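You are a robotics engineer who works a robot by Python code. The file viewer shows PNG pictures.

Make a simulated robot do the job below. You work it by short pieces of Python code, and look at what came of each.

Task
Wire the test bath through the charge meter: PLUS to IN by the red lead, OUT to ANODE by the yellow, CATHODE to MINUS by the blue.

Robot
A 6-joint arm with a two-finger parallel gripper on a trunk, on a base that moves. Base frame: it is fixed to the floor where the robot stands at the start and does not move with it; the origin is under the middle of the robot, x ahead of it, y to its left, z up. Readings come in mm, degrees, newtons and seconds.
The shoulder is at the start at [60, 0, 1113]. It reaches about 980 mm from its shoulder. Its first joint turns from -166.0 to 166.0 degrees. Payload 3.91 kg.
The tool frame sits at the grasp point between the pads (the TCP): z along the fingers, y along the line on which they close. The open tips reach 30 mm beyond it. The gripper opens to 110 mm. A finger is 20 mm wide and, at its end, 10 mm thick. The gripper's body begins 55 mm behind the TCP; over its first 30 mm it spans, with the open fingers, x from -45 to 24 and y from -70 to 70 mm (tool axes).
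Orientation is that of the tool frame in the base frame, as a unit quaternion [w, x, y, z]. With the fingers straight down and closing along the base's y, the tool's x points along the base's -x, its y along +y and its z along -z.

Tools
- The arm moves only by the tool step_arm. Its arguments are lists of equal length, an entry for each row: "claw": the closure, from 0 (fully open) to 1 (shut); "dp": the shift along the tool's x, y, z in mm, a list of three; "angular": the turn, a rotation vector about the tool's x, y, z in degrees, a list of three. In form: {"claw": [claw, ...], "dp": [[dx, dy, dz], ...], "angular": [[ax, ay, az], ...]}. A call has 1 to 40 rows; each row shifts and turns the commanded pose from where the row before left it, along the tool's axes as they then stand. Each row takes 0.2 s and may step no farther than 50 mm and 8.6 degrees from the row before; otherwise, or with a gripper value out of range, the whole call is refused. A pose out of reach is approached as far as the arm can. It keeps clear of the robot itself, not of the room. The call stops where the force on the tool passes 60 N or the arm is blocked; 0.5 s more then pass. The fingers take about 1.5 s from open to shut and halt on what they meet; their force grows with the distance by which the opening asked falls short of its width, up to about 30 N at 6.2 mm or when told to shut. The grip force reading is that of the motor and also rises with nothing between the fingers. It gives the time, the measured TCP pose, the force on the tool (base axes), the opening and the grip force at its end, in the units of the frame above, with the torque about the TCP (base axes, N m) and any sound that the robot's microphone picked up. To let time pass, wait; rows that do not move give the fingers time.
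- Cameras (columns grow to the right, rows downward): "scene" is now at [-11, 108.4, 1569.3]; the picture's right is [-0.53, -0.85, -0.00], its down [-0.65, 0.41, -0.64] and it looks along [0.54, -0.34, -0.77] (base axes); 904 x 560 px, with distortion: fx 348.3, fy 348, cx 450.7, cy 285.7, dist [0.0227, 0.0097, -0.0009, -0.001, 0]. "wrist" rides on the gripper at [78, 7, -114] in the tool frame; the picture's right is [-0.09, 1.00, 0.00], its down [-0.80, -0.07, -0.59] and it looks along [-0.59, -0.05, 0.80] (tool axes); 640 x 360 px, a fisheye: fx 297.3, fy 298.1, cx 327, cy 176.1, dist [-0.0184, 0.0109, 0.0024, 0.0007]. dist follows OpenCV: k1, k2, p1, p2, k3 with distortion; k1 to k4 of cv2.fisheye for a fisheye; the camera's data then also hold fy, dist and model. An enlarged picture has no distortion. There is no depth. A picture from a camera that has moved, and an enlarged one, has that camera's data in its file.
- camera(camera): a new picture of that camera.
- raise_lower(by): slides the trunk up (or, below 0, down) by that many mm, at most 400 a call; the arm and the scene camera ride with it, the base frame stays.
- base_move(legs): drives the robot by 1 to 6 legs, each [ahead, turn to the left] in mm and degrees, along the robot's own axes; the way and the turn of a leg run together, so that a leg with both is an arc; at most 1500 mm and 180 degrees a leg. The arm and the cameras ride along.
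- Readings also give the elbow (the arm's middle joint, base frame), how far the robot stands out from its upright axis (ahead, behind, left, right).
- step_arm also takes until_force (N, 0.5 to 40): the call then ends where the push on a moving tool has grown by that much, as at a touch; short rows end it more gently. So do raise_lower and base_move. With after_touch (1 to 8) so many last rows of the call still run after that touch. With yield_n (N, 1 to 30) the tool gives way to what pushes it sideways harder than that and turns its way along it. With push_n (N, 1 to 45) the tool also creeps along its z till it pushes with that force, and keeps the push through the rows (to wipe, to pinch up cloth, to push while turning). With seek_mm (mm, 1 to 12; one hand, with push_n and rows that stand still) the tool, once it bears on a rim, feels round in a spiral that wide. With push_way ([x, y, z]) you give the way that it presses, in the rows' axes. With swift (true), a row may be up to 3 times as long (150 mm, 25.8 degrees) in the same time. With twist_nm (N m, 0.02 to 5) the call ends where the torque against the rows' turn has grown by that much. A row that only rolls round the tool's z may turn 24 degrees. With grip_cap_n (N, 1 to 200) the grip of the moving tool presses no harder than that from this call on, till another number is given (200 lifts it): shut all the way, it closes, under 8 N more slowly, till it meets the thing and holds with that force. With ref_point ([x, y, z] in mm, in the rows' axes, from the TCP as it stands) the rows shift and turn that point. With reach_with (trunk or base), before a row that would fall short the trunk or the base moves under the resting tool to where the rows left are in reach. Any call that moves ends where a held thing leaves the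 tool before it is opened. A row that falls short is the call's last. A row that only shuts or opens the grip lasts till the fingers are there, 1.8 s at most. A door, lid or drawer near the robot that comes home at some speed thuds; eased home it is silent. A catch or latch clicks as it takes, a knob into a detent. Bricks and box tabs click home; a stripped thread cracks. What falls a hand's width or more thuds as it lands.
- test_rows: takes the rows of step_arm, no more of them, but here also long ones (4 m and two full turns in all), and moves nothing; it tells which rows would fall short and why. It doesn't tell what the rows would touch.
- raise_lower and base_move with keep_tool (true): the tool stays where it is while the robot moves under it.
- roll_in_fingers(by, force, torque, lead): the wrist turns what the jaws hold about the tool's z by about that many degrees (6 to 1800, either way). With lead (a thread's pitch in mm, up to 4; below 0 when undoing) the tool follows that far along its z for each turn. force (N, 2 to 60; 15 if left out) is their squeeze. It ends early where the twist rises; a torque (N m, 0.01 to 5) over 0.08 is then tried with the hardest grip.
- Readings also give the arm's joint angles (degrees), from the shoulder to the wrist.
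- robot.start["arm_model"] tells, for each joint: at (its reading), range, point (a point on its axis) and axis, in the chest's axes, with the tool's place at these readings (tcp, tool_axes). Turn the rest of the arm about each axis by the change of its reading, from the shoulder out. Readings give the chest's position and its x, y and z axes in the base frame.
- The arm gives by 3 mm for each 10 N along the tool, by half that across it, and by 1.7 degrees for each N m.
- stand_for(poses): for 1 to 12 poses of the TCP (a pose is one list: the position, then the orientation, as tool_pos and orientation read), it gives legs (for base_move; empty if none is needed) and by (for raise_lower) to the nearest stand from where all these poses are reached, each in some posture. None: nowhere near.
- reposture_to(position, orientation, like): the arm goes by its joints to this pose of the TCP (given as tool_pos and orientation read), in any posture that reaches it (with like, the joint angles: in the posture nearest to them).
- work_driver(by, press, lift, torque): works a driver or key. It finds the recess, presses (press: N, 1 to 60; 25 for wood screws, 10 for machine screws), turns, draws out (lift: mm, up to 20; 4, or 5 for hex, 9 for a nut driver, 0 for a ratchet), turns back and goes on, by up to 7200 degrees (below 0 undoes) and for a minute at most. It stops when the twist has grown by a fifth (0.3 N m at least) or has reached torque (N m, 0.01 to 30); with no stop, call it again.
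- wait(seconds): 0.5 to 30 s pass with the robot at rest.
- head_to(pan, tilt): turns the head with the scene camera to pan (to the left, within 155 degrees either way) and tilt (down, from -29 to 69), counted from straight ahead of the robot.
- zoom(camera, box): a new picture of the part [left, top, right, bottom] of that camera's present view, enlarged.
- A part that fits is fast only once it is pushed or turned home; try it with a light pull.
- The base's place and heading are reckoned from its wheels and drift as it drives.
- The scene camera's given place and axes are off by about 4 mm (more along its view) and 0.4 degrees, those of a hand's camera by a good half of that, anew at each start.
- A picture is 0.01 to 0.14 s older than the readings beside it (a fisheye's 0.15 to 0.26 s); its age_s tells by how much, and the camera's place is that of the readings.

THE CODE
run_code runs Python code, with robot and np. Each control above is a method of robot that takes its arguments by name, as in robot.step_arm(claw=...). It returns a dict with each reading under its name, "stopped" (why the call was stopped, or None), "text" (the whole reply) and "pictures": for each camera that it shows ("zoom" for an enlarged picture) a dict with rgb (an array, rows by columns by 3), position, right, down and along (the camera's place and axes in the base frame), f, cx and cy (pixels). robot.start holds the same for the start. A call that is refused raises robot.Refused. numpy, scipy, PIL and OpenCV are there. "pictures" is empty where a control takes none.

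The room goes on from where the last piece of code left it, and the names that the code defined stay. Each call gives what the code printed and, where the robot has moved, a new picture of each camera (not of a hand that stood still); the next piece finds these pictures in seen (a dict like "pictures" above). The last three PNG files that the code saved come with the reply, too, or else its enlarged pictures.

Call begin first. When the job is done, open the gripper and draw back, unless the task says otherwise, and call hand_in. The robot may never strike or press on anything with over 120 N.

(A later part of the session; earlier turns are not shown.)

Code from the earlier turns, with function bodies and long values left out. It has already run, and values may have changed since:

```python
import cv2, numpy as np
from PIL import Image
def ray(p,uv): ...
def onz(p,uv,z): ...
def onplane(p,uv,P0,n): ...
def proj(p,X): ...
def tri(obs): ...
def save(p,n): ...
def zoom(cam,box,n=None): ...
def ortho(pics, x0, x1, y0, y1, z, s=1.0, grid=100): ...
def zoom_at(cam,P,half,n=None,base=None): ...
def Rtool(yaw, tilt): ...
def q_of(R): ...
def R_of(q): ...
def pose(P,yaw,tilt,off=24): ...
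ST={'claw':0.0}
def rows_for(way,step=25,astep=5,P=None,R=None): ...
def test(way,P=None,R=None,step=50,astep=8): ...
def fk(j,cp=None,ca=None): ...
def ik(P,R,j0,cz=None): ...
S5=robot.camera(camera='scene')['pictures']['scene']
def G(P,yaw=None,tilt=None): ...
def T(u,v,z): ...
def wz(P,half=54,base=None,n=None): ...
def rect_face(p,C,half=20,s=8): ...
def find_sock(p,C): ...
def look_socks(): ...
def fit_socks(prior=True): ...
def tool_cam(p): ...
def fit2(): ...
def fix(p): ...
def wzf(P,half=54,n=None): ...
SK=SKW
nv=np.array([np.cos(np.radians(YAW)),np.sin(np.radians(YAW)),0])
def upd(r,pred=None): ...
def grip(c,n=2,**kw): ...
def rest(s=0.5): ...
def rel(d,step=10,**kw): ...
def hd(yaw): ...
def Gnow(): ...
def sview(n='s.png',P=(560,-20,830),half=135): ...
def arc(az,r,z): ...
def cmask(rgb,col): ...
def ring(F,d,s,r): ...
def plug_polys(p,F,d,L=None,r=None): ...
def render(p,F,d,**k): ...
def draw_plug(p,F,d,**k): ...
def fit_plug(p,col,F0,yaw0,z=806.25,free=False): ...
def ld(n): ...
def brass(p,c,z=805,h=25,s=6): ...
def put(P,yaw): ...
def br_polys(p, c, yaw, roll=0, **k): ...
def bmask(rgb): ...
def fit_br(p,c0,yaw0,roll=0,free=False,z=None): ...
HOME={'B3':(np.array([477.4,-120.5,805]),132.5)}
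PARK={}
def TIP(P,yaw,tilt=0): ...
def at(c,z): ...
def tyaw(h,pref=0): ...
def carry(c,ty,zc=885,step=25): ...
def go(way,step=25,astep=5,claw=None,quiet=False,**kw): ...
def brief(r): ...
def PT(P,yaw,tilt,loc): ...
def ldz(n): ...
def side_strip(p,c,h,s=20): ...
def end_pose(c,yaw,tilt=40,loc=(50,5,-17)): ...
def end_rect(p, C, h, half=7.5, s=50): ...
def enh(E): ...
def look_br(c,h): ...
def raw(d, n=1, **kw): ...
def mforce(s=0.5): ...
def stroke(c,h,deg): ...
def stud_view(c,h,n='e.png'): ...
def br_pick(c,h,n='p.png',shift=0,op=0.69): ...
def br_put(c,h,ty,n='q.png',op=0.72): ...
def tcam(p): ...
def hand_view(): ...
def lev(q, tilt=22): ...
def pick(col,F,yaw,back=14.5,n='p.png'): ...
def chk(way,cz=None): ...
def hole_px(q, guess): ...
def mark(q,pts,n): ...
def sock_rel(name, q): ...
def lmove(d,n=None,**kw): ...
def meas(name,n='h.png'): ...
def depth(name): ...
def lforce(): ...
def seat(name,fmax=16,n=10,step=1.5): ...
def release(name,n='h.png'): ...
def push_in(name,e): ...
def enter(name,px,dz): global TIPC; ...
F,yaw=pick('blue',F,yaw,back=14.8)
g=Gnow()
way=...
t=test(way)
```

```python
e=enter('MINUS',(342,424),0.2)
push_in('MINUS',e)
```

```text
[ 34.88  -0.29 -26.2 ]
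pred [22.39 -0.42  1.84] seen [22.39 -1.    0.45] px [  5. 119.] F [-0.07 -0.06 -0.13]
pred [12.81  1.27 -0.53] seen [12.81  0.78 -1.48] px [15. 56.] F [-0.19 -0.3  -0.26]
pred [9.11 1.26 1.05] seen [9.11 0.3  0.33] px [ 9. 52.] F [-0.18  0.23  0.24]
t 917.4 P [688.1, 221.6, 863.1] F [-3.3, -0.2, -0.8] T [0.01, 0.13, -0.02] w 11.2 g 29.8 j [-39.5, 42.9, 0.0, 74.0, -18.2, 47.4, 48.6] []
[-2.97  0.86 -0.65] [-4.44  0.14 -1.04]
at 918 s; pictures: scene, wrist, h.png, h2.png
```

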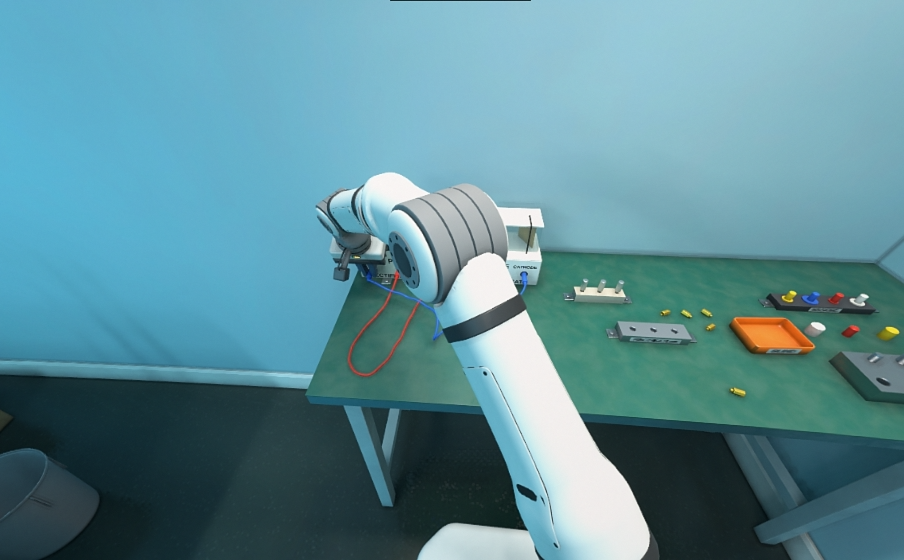

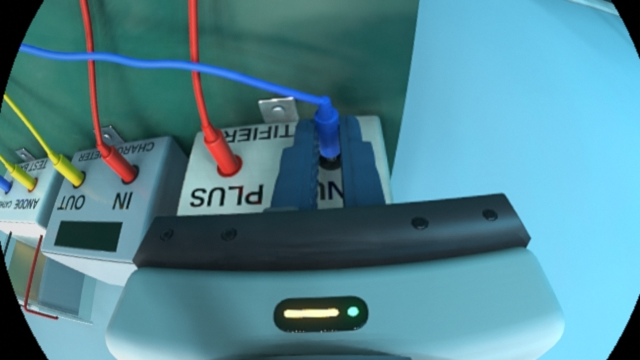

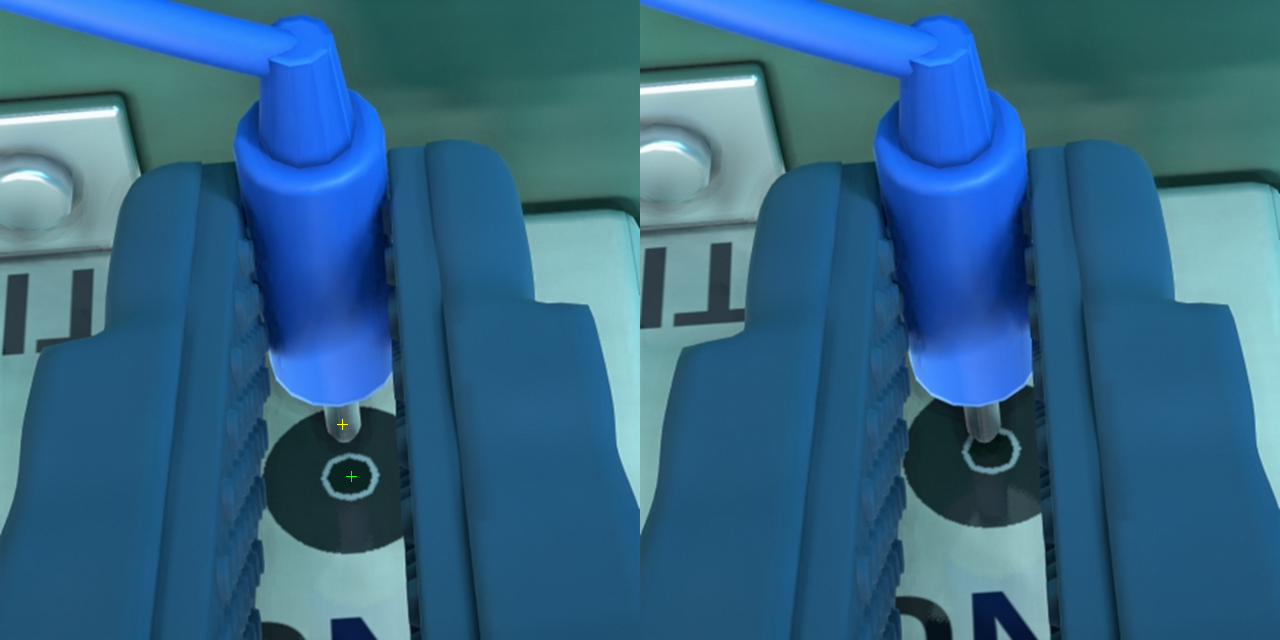

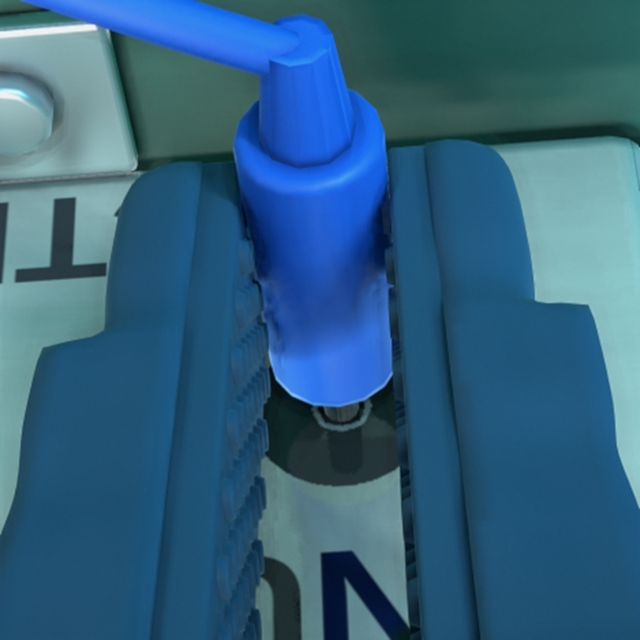

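```python
seat('MINUS',fmax=17,n=14)
q=hand_view();save(q,'h.png')
```

```text
depth [-3.11  0.5  -1.17] F [-4.11  0.27 -1.41] []
depth [-3.69  0.77 -0.73] F [-3.27 -0.22  0.45] []
depth [-4.42  0.86 -1.1 ] F [-4.51 -0.02  0.68] []
depth [-5.95  0.63 -0.25] F [-6.98 -0.58  1.03] []
depth [-6.53  0.54 -0.01] F [-7.7 -0.6  0.5] []
depth [-7.21  0.67 -1.3 ] F [-10.67  -1.2   -0.08] []
depth [-7.99  0.61 -0.8 ] F [-9.19 -1.1  -0.46] []
depth [-10.17   1.76  -0.01] F [-9.12  0.61  0.02] []
depth [-11.41   1.3   -0.98] F [-10.66   0.23  -1.65] []
depth [-11.71   1.23  -1.22] F [-14.88   0.38  -1.4 ] []
depth [-11.85   1.17  -1.35] F [-20.79  -0.65  -0.12] []
at 930 s; pictures: scene, wrist, h.png
```

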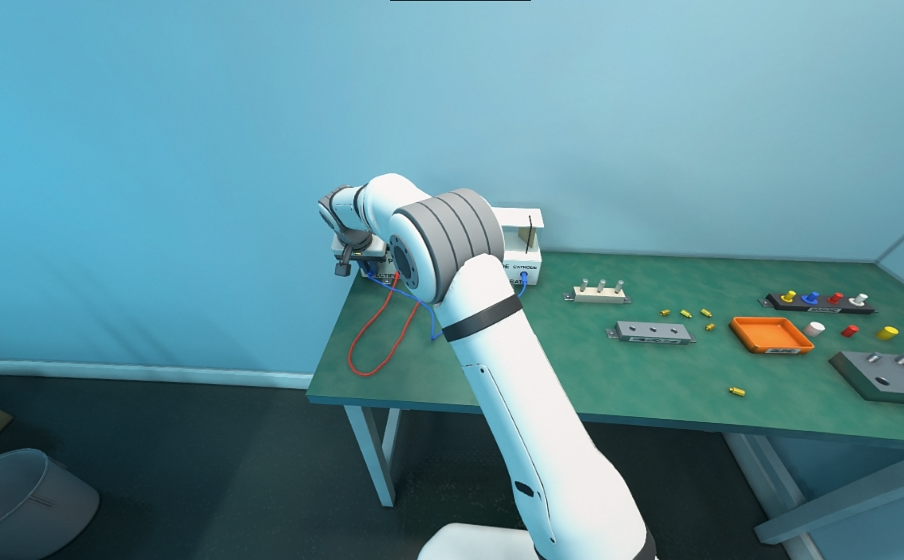

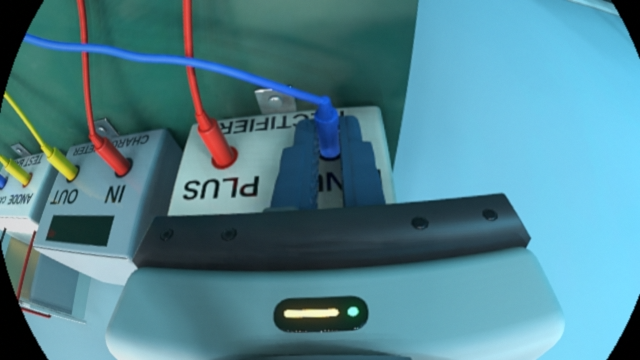

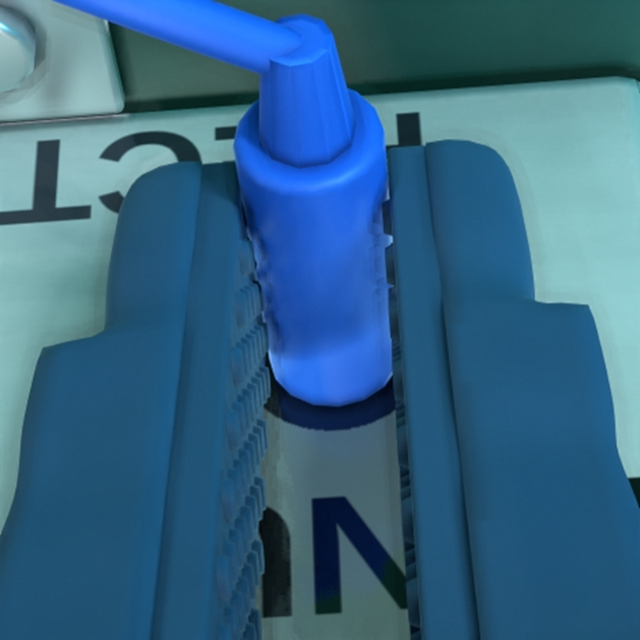

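```python
release('MINUS')
way=[G(T(20,90,960),7.7),G(T(250,160,1020),7.7,10),TIP((640,-400,980),20)]
print(test(way));go(way,step=20,claw=0.69);rest(2)
Sx=robot.camera(camera='scene')['pictures']['scene']
Zx=zoom_at('scene',(580,-10,820),135,'s1.png',base=Sx)
def homes(im,x1,y1,s,off=(0,0)):
    for k,(c,h) in HOME.items():
        u=(int((y1-c[1]-off[1])*s),int((x1-c[0]-off[0])*s));cv2.circle(im,u,int(11*s),(255,255,255),1);cv2.circle(im,u,int(50*s),(200,200,200),1);cv2.putText(im,k,(u[0]+20,u[1]),0,.5,(255,255,255),1)
    return im
Image.fromarray(homes(ortho([Sx,Zx],400,780,-250,260,803,2,50),780,260,2,(1,-4))).save('o.png')
```

```text
pull [2.89 0.63 0.74] [-11.22   1.26  -1.3 ]
[2.9  0.68 0.66]
t 939.8 P [694.9, 222.3, 862.3] F [0.3, -0.4, -0.8] T [0.02, 0.0, -0.02] w 18.1 g 0.1 j [-39.1, 43.7, 0.0, 72.8, -18.4, 47.3, 48.3] ['mean force: [1.16, 0.28, 0.26]']
t 940.4 P [695.3, 222.2, 862.3] F [0.0, 0.0, 0.5] T [0.0, -0.03, -0.02] w 29.4 g 0.0 j [-39.1, 43.7, 0.0, 72.6, -18.4, 47.4, 48.2] ['mean force: [-0.4, 0.08, 0.15]']
every row is in reach
t 951.3 P [638.2, -399.8, 1007.5] F [0.3, 0.1, 0.1] T [-0.04, 0.01, 0.0] w 34.2 g 0.0 j [23.7, 14.3, 0.0, 94.6, 0.2, 71.2, -36.9] []
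at 953 s; pictures: scene, wrist, h.png, s1.png, o.png
```

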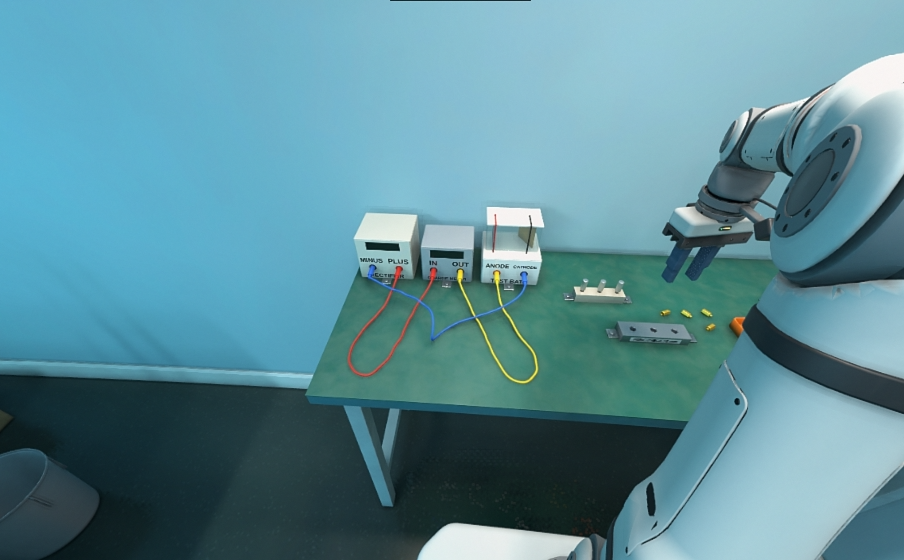

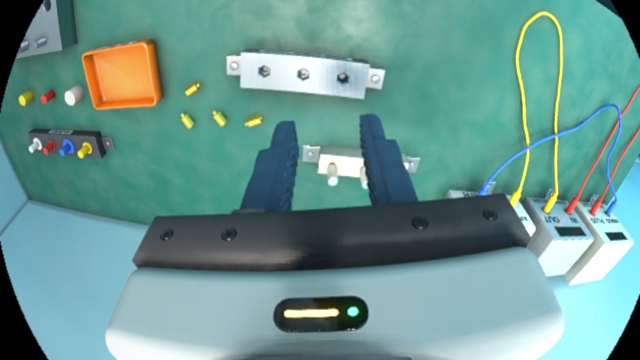

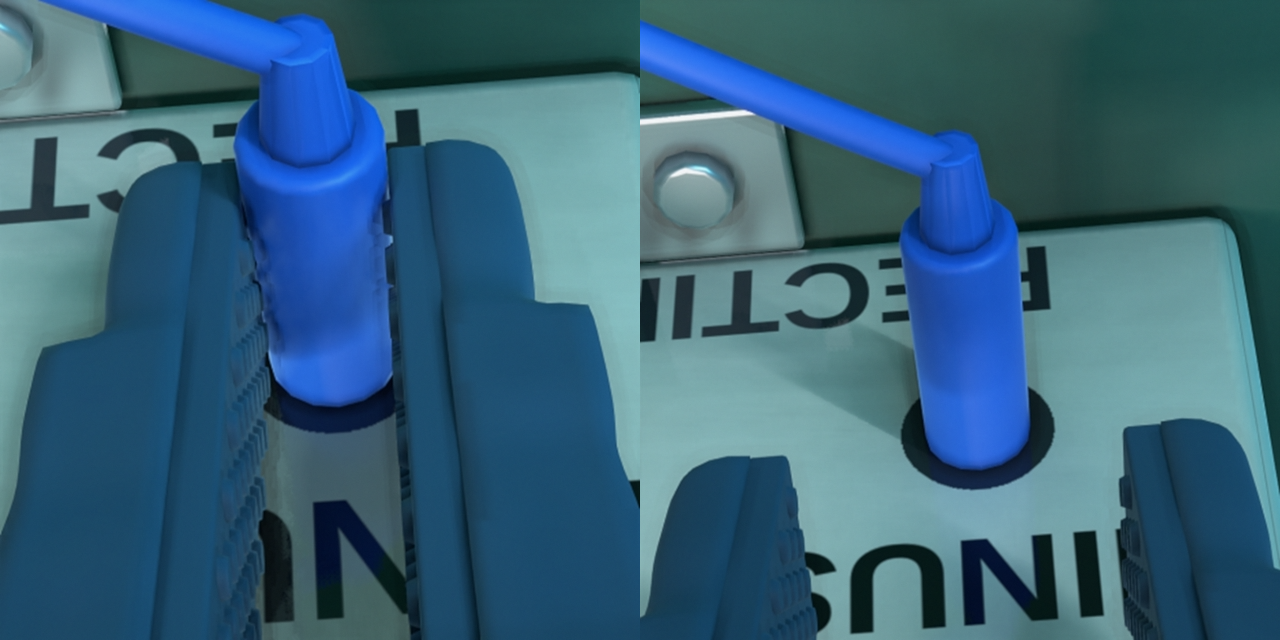

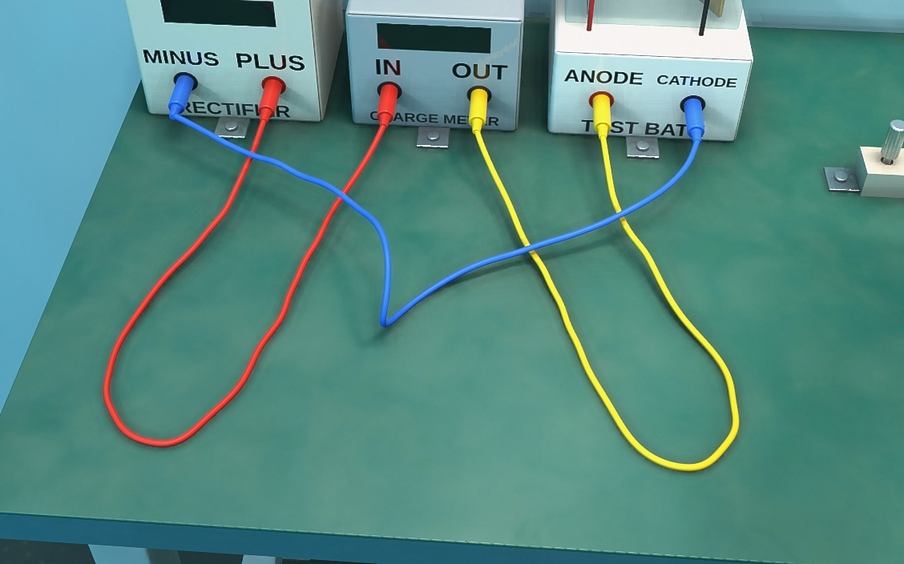

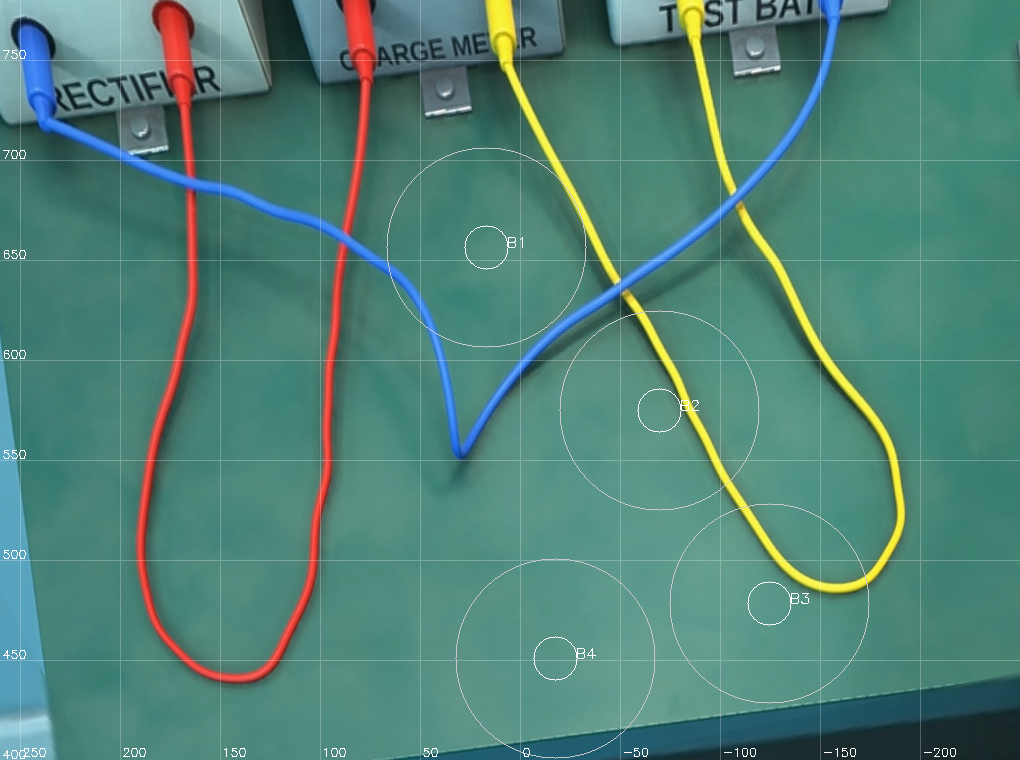

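```python
c,h=PARK['B1']
carry(c,tyaw(h),zc=900)
c,h,ty=br_pick(c,h,'p1.png',op=0.73)
assert 19<ST['r']['width']<23
carry((620,-200),ty,zc=910);carry(HOME['B1'][0],ty,zc=910);rest()
ba=fix(robot.camera(camera='wrist')['pictures']['wrist'])
za=wzf((610,20,820),130,'z1.png')
go([TIP(at(HOME['B1'][0],870),ty)],step=8,quiet=True);rest()
zb=wzf((620,20,820),130,'z2.png')
```

```text
brass [ 734.42 -469.88  302.11]
t 962.0 P [733.5, -470.3, 831.8] F [0.0, -0.1, 1.2] T [0.01, -0.04, -0.02] w 21.0 g 11.1 j [27.2, 38.7, 0.0, 84.5, -0.3, 56.7, -52.5] ['mean force: [-0.25, 0.2, 0.52]']
tip z 799.7 w 21.0
at 974 s; pictures: scene, wrist, p1.png, z1.png, z2.png
```

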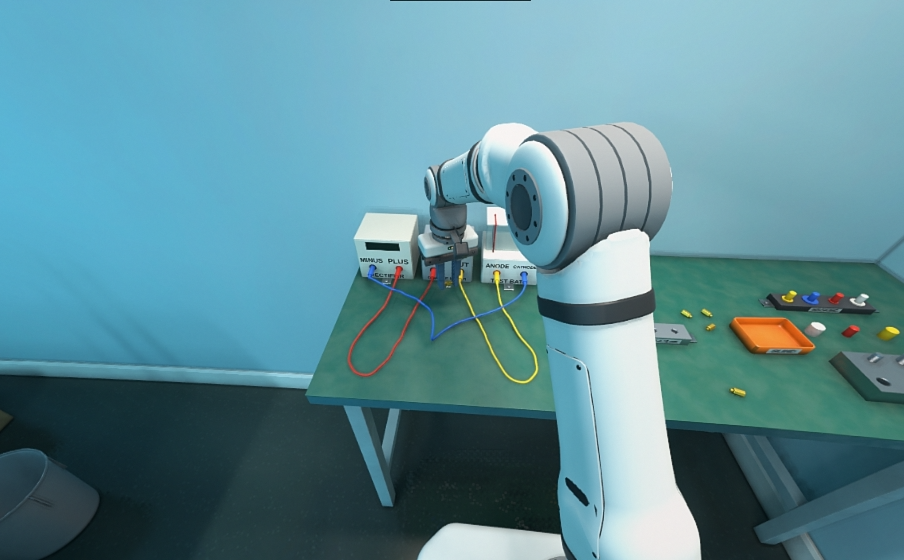

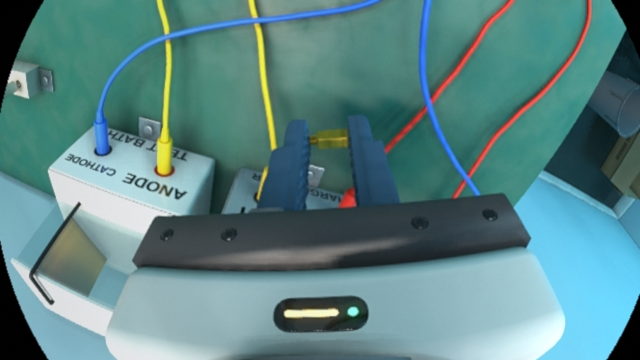

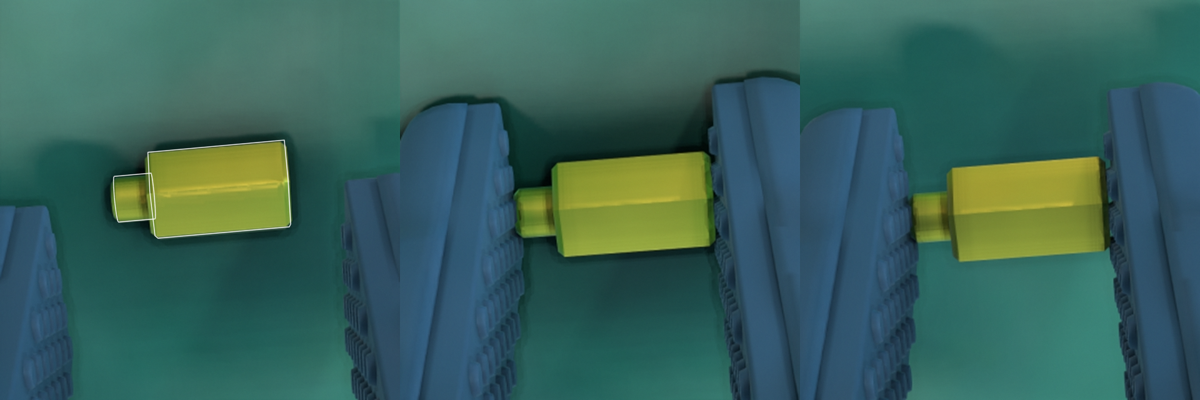

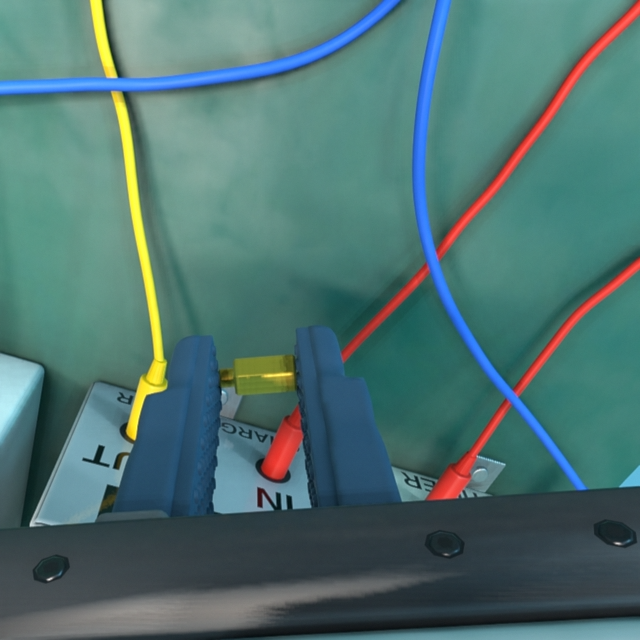

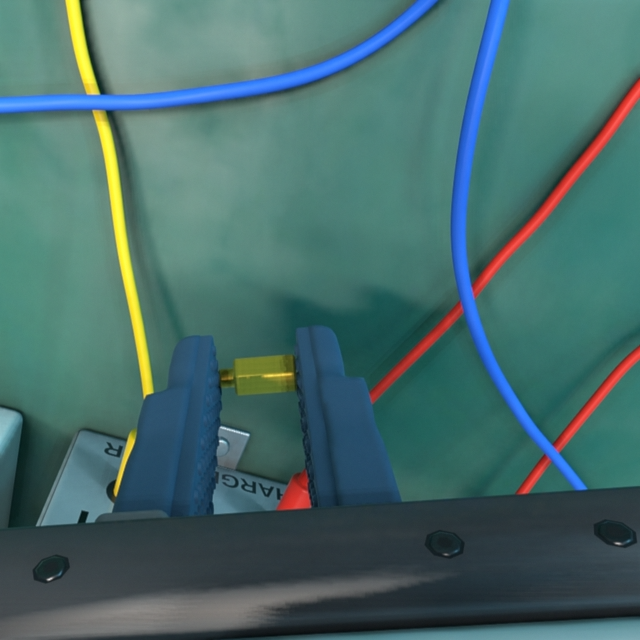

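```python
END={}
go([TIP(at(HOME['B1'][0],840),ty)],step=6,quiet=True)
END['B1']=br_put(HOME['B1'][0],h,ty,'q1.png',op=0.74)
rel([0,0,80],step=10,quiet=True)
carry((620,-200),0,zc=910)
c,h=PARK['B2'];carry(c,tyaw(h),zc=910)
c,h,ty=br_pick(c,h,'p1.png',op=0.72)
assert 19<ST['r']['width']<23
spot=(564,-50)
carry(spot,ty,zc=910)
go([TIP(at(spot,845),ty)],step=8,quiet=True);rest()
zb=wzf((564,-50,805),110)
im=ortho([zb],500,630,-120,20,803,4,20)
def foot(im,c,ty,x1,y1,s,w=29):
    for sg in (-1,1):
        pts=[at(c,0)+hd(ty)*a+hd(ty+90)*sg*b for a,b in ((-10,10.5),(10,10.5),(10,w/2+10),(-10,w/2+10))]
        cv2.polylines(im,[np.array([[(y1-p[1])*s,(x1-p[0])*s] for p in pts]).astype(np.int32)],True,(255,0,255),1)
    return im
Image.fromarray(np.hstack([foot(im,spot,ty,630,20,4),cv2.resize(zb['rgb'],(520,520))])).save('o.png')
```

```text
tip z 801.3
t 979.4 P [656.1, 21.1, 830.9] F [-0.3, -0.4, -0.3] T [0.06, -0.01, 0.02] w 29.2 g 0.1 j [-22.7, 33.0, 0.0, 94.8, 0.1, 52.1, -2.9] ['mean force: [0.02, 0.0, 0.63]']
brass [657.18  22.19 302.15]
brass [ 738.24 -510.42  226.48]
t 996.2 P [737.4, -511.6, 832.1] F [-0.1, -0.1, 0.4] T [0.0, -0.02, 0.01] w 21.2 g 11.5 j [30.6, 41.1, 0.0, 80.0, -0.2, 58.8, 19.5] ['mean force: [0.13, -0.26, 0.49]']
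tip z 798.7 w 21.2
at 1007 s; pictures: scene, wrist, q1.png, p1.png, o.png
```

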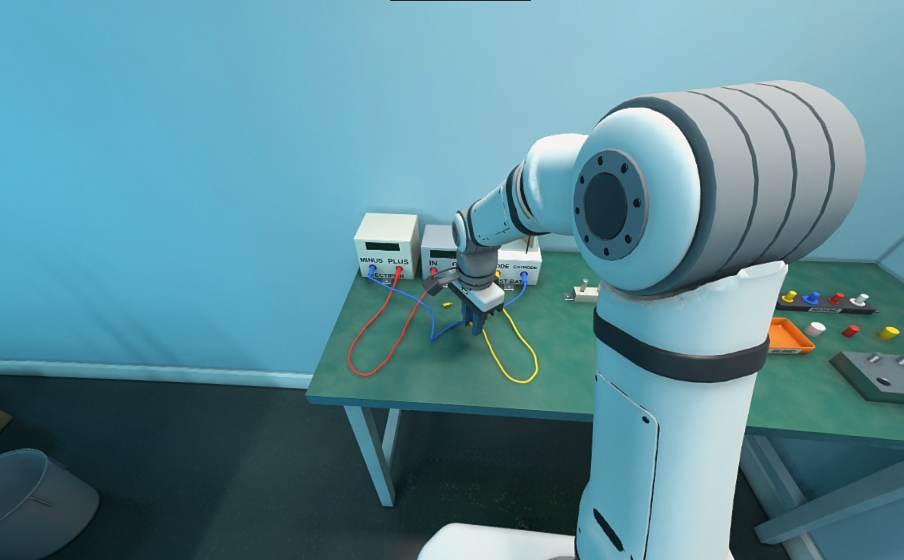

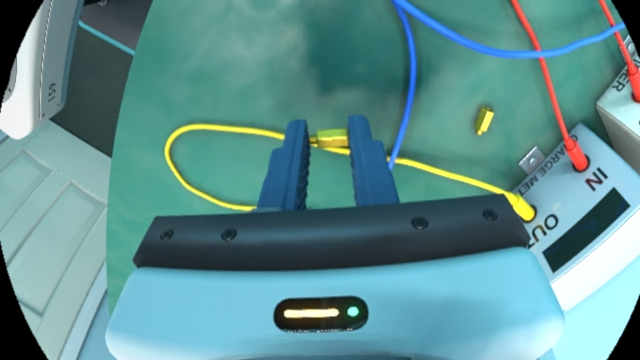

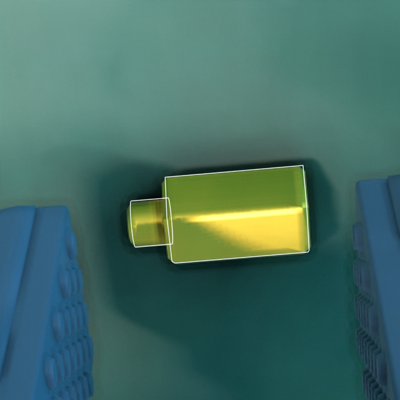

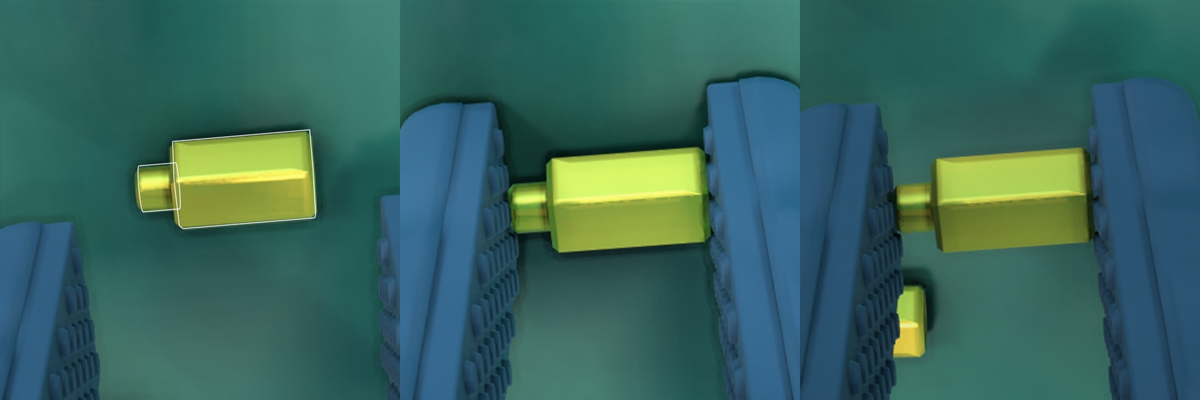

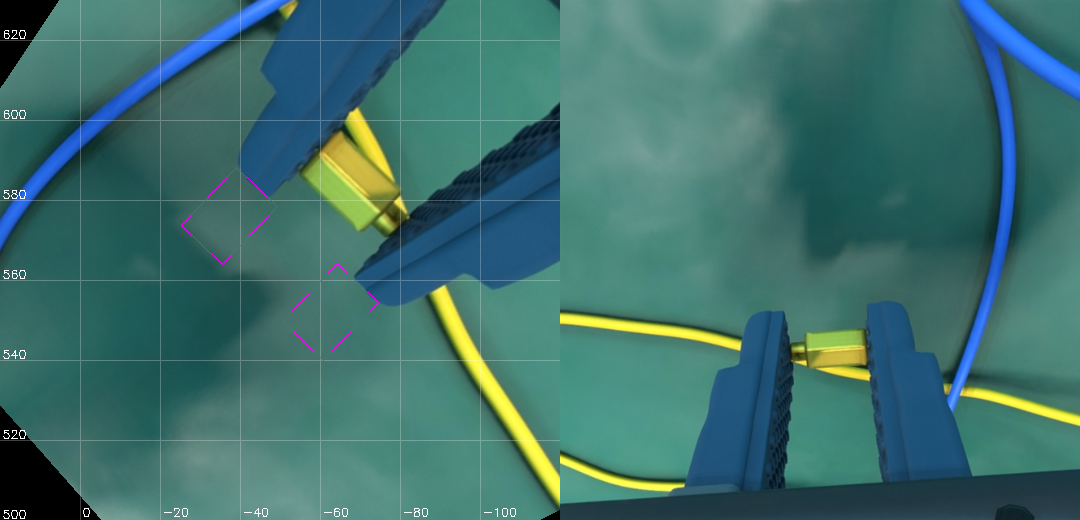

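```python
END['B2']=br_put(spot,h,ty,'q1.png',op=0.74)
rel([0,0,80],step=10,quiet=True)
c,h=PARK['B3'];carry(c,tyaw(h),zc=910)
c,h,ty=br_pick(c,h,'p1.png',op=0.72)
assert 19<ST['r']['width']<23
spot=(468,-100)
carry(spot,ty,zc=910)
go([TIP(at(spot,845),ty)],step=8,quiet=True);rest()
zb=wzf((468,-100,805),110)
im=ortho([zb],410,540,-170,-30,803,4,20)
Image.fromarray(np.hstack([foot(im,spot,ty,540,-30,4),cv2.resize(zb['rgb'],(520,520))])).save('o.png')
```

```text
tip z 801.4
t 1011.8 P [562.5, -51.3, 831.1] F [-0.5, -0.9, -0.4] T [-0.02, 0.0, -0.02] w 29.1 g 0.1 j [-20.3, 19.6, 0.0, 117.7, 0.5, 42.5, 70.5] ['mean force: [-0.05, -0.13, -0.04]']
brass [562.73 -52.   226.02]
brass [ 706.73 -548.05  131.15]
t 1027.7 P [706.4, -548.9, 832.7] F [-0.5, -0.3, -0.2] T [-0.01, 0.03, 0.0] w 21.0 g 11.8 j [35.1, 39.6, 0.0, 82.7, 0.3, 57.5, -69.7] ['mean force: [-0.31, -0.16, 0.23]']
tip z 800.0 w 21.0
at 1039 s; pictures: scene, wrist, q1.png, p1.png, o.png
```

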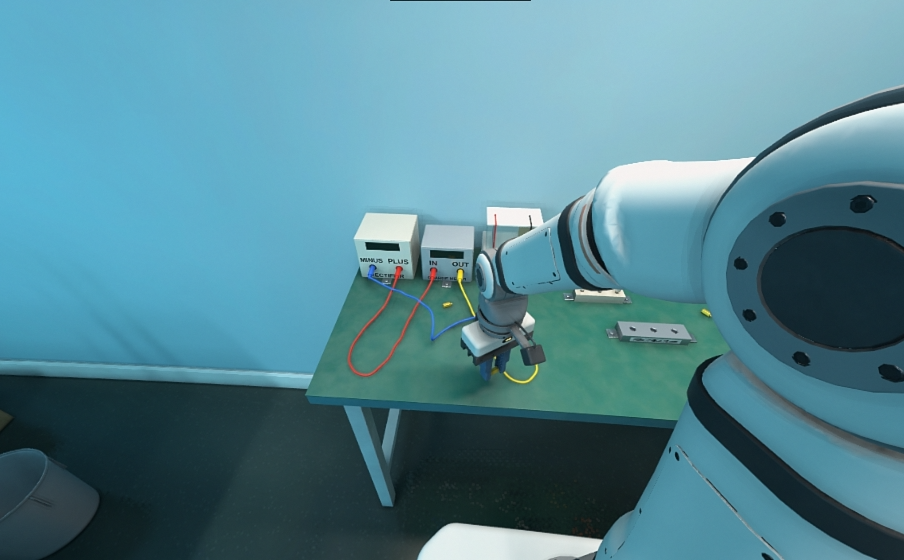

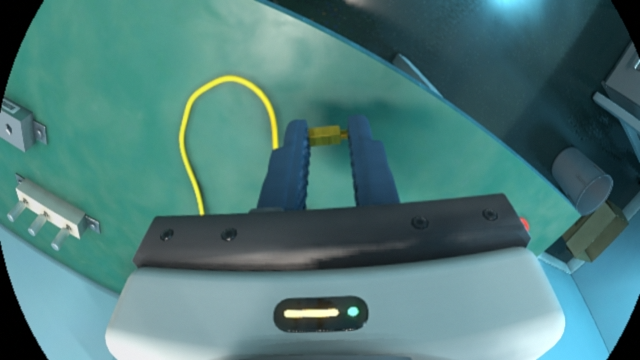

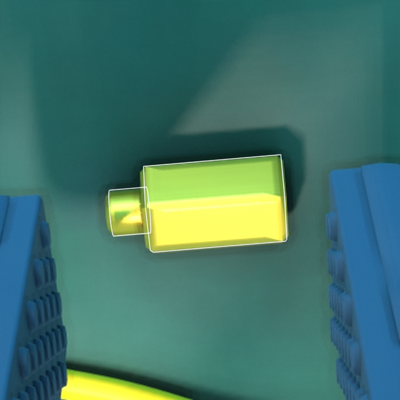

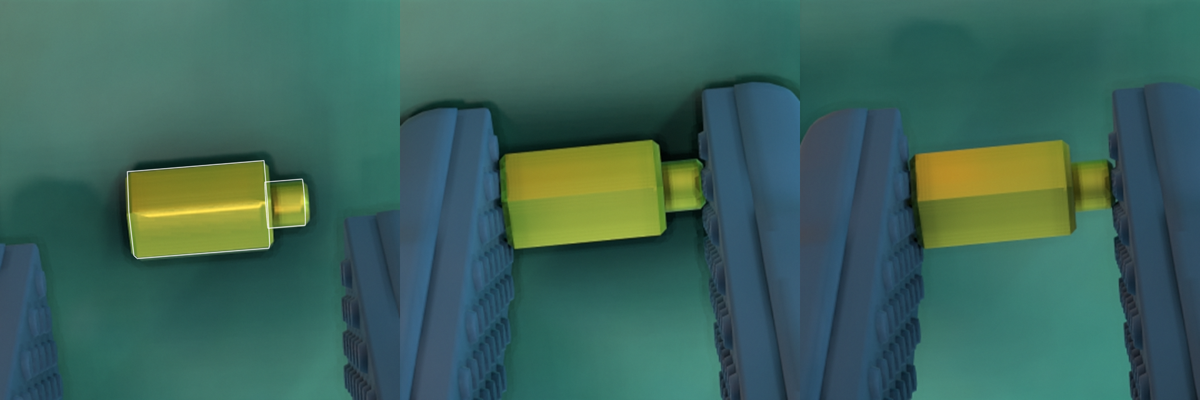

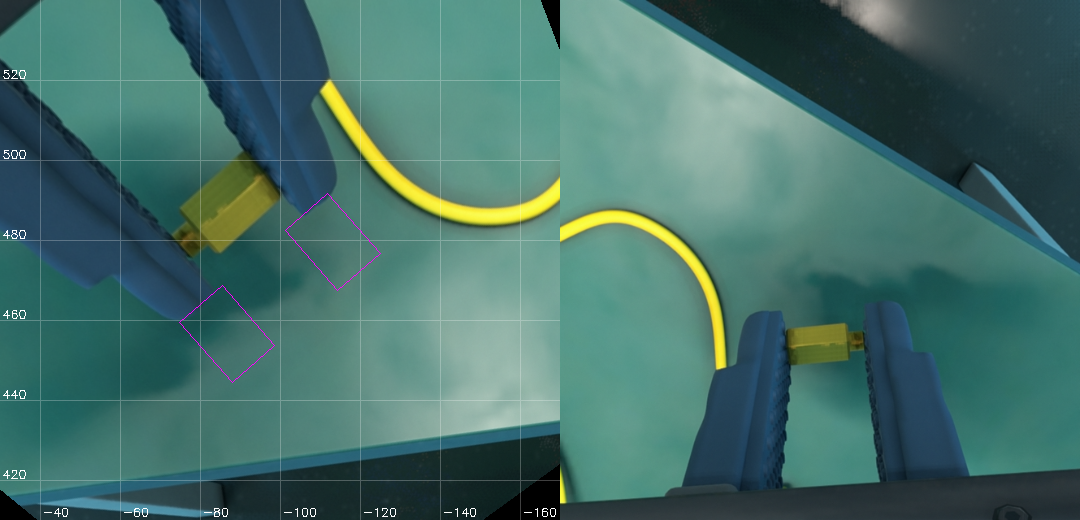

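```python
END['B3']=br_put(spot,h,ty,'q1.png',op=0.74)
rel([0,0,80],step=10,quiet=True)
c,h=PARK['B4'];carry(c,tyaw(h),zc=910)
c,h,ty=br_pick(c,h,'p1.png',op=0.72)
assert 19<ST['r']['width']<23
spot=HOME['B4'][0]
carry(spot,ty,zc=910)
END['B4']=br_put(spot,h,ty,'q2.png',op=0.74)
rel([0,0,100],step=10,quiet=True)
for k in END: print(k,np.linalg.norm(END[k][0][:2]-HOME[k][0][:2]).round(1),round(END[k][1]-HOME[k][1],1))
```

```text
tip z 802.1
t 1043.1 P [467.2, -100.8, 831.8] F [0.4, 1.1, 0.7] T [0.0, -0.04, 0.01] w 29.0 g 0.1 j [-20.6, 7.4, 0.0, 136.0, -0.5, 36.3, -13.5] ['mean force: [-0.13, 0.1, 0.19]']
brass [ 467.2  -100.91  130.9 ]
brass [ 750.29 -555.51  222.87]
t 1058.6 P [748.8, -555.4, 831.4] F [0.1, 0.4, 1.2] T [-0.04, 0.01, -0.01] w 21.3 g 11.6 j [33.9, 45.6, 0.0, 71.5, 0.1, 62.9, 19.6] ['mean force: [0.03, 0.1, 0.04]']
tip z 799.9 w 21.3
tip z 801.8
t 1074.2 P [451.1, -13.5, 831.6] F [0.0, -0.5, 0.2] T [-0.01, 0.01, -0.01] w 29.1 g 0.1 j [-33.6, 11.4, 0.0, 130.3, -0.3, 38.3, 87.3] ['mean force: [0.07, 0.2, 0.26]']
brass [450.2  -14.76 222.98]
B1 2.3 -0.6
B2 17.7 -0.7
B3 22.1 -1.6
B4 0.9 -0.2
at 1078 s; pictures: scene, wrist, q1.png, p1.png, q2.png
```

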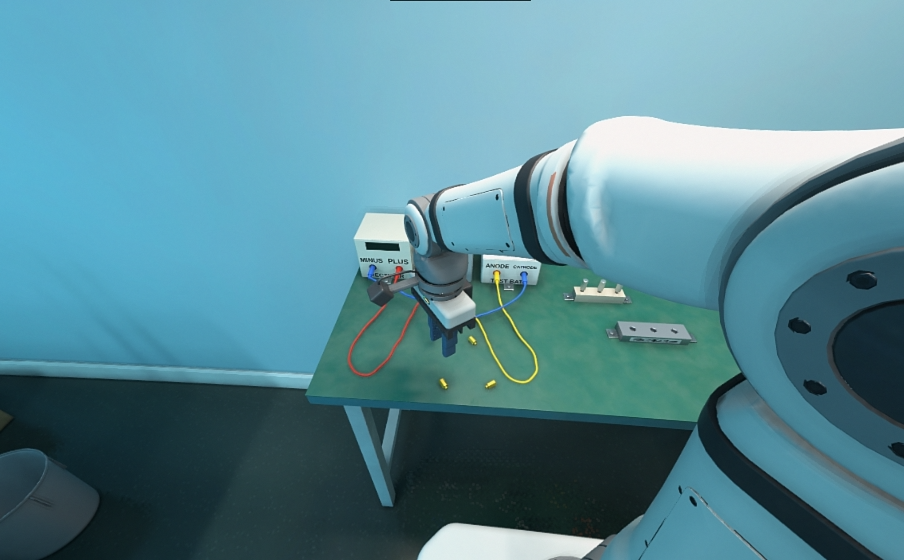

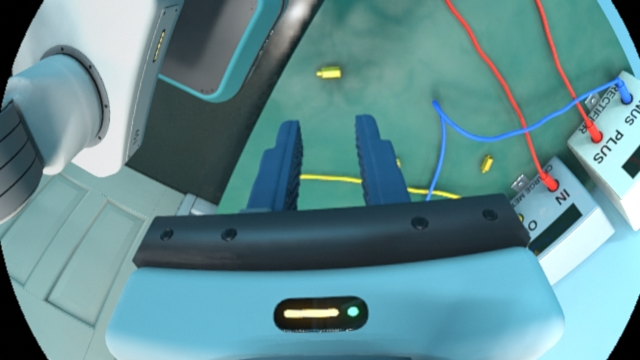

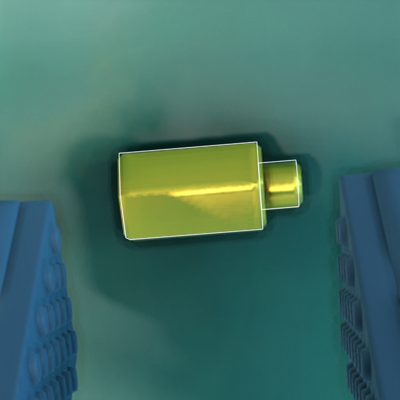

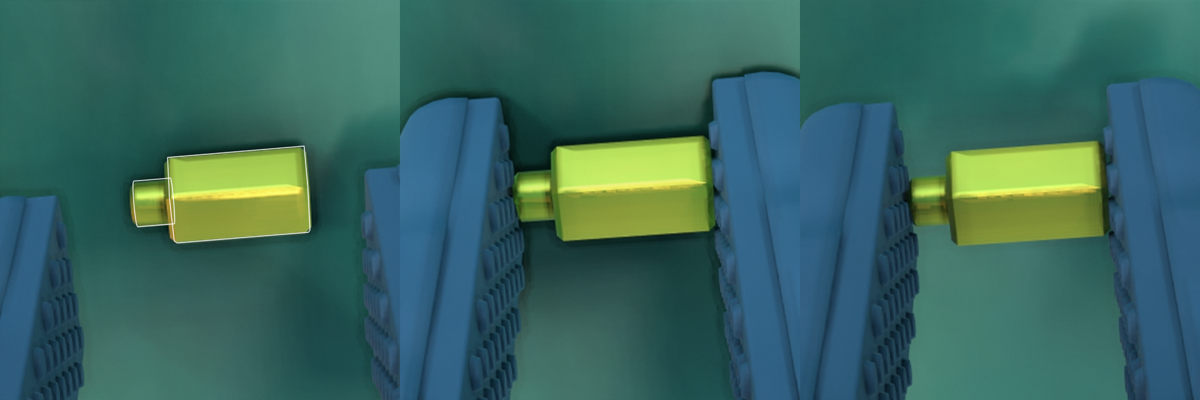

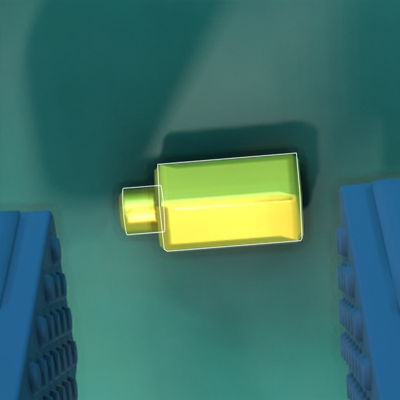

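```python
ims=[]
for u,ns in ((33,('MINUS','PLUS')),(186,('IN','OUT')),(341,('ANODE','CATHODE'))):
    way=[TIP(T(u,25,1000),7.7)]
    if u==33: way=[TIP(T(150,200,1000),0)]+way
    t=test(way);assert 'every row' in t,t
    go(way,step=20,quiet=True);rest()
    for n in ns: ims.append(cv2.resize(wzf(SK[n]-nv*12,34)['rgb'][::-1,::-1].copy(),(400,400)))
Image.fromarray(np.vstack([np.hstack(ims[0::2]),np.hstack(ims[1::2])])).save('o.png')
```

```text
at 1089 s; pictures: scene, wrist, o.png
```

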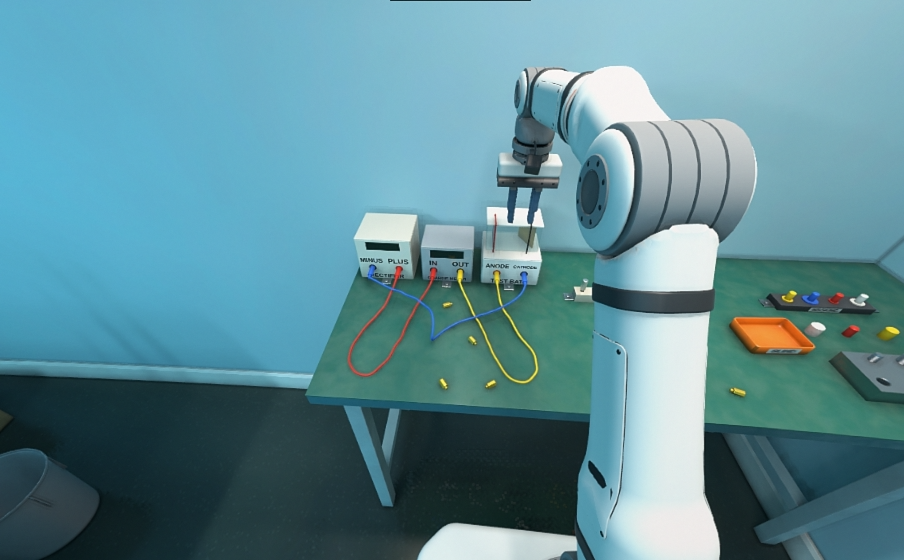

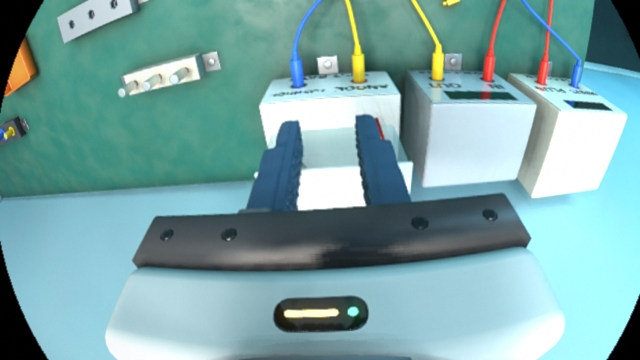

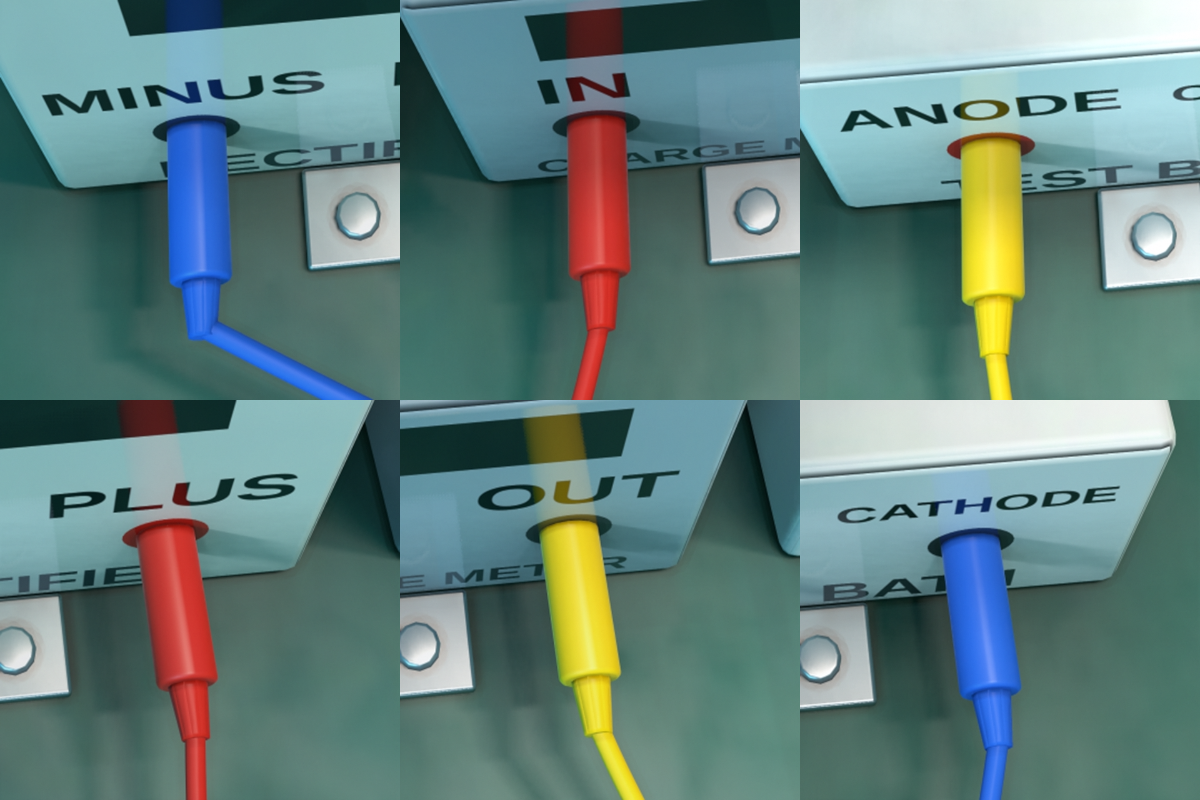

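```python
way=[TIP(T(341,120,1060),7.7),TIP((560,-240,1200),7,15)]
t=test(way);assert 'every row' in t,t
go(way,step=20,claw=0.0);rest(5)
Sf=robot.camera(camera='scene')['pictures']['scene']
zoom_at('scene',(590,0,820),135,'s1.png',base=Sf)
Image.fromarray(np.vstack([S5['rgb'][180:440,290:],Sf['rgb'][180:440,290:]])).resize((1228,1040),Image.BICUBIC).save('o.png')
```

```text
t 1092.7 P [553.5, -241.8, 1228.5] F [0.7, 0.5, -0.2] T [-0.02, -0.02, 0.01] w 109.7 g 0.0 j [5.3, -8.1, 0.0, 87.3, 1.3, 85.9, -5.9] []
at 1098 s; pictures: scene, wrist, s1.png, o.png
```

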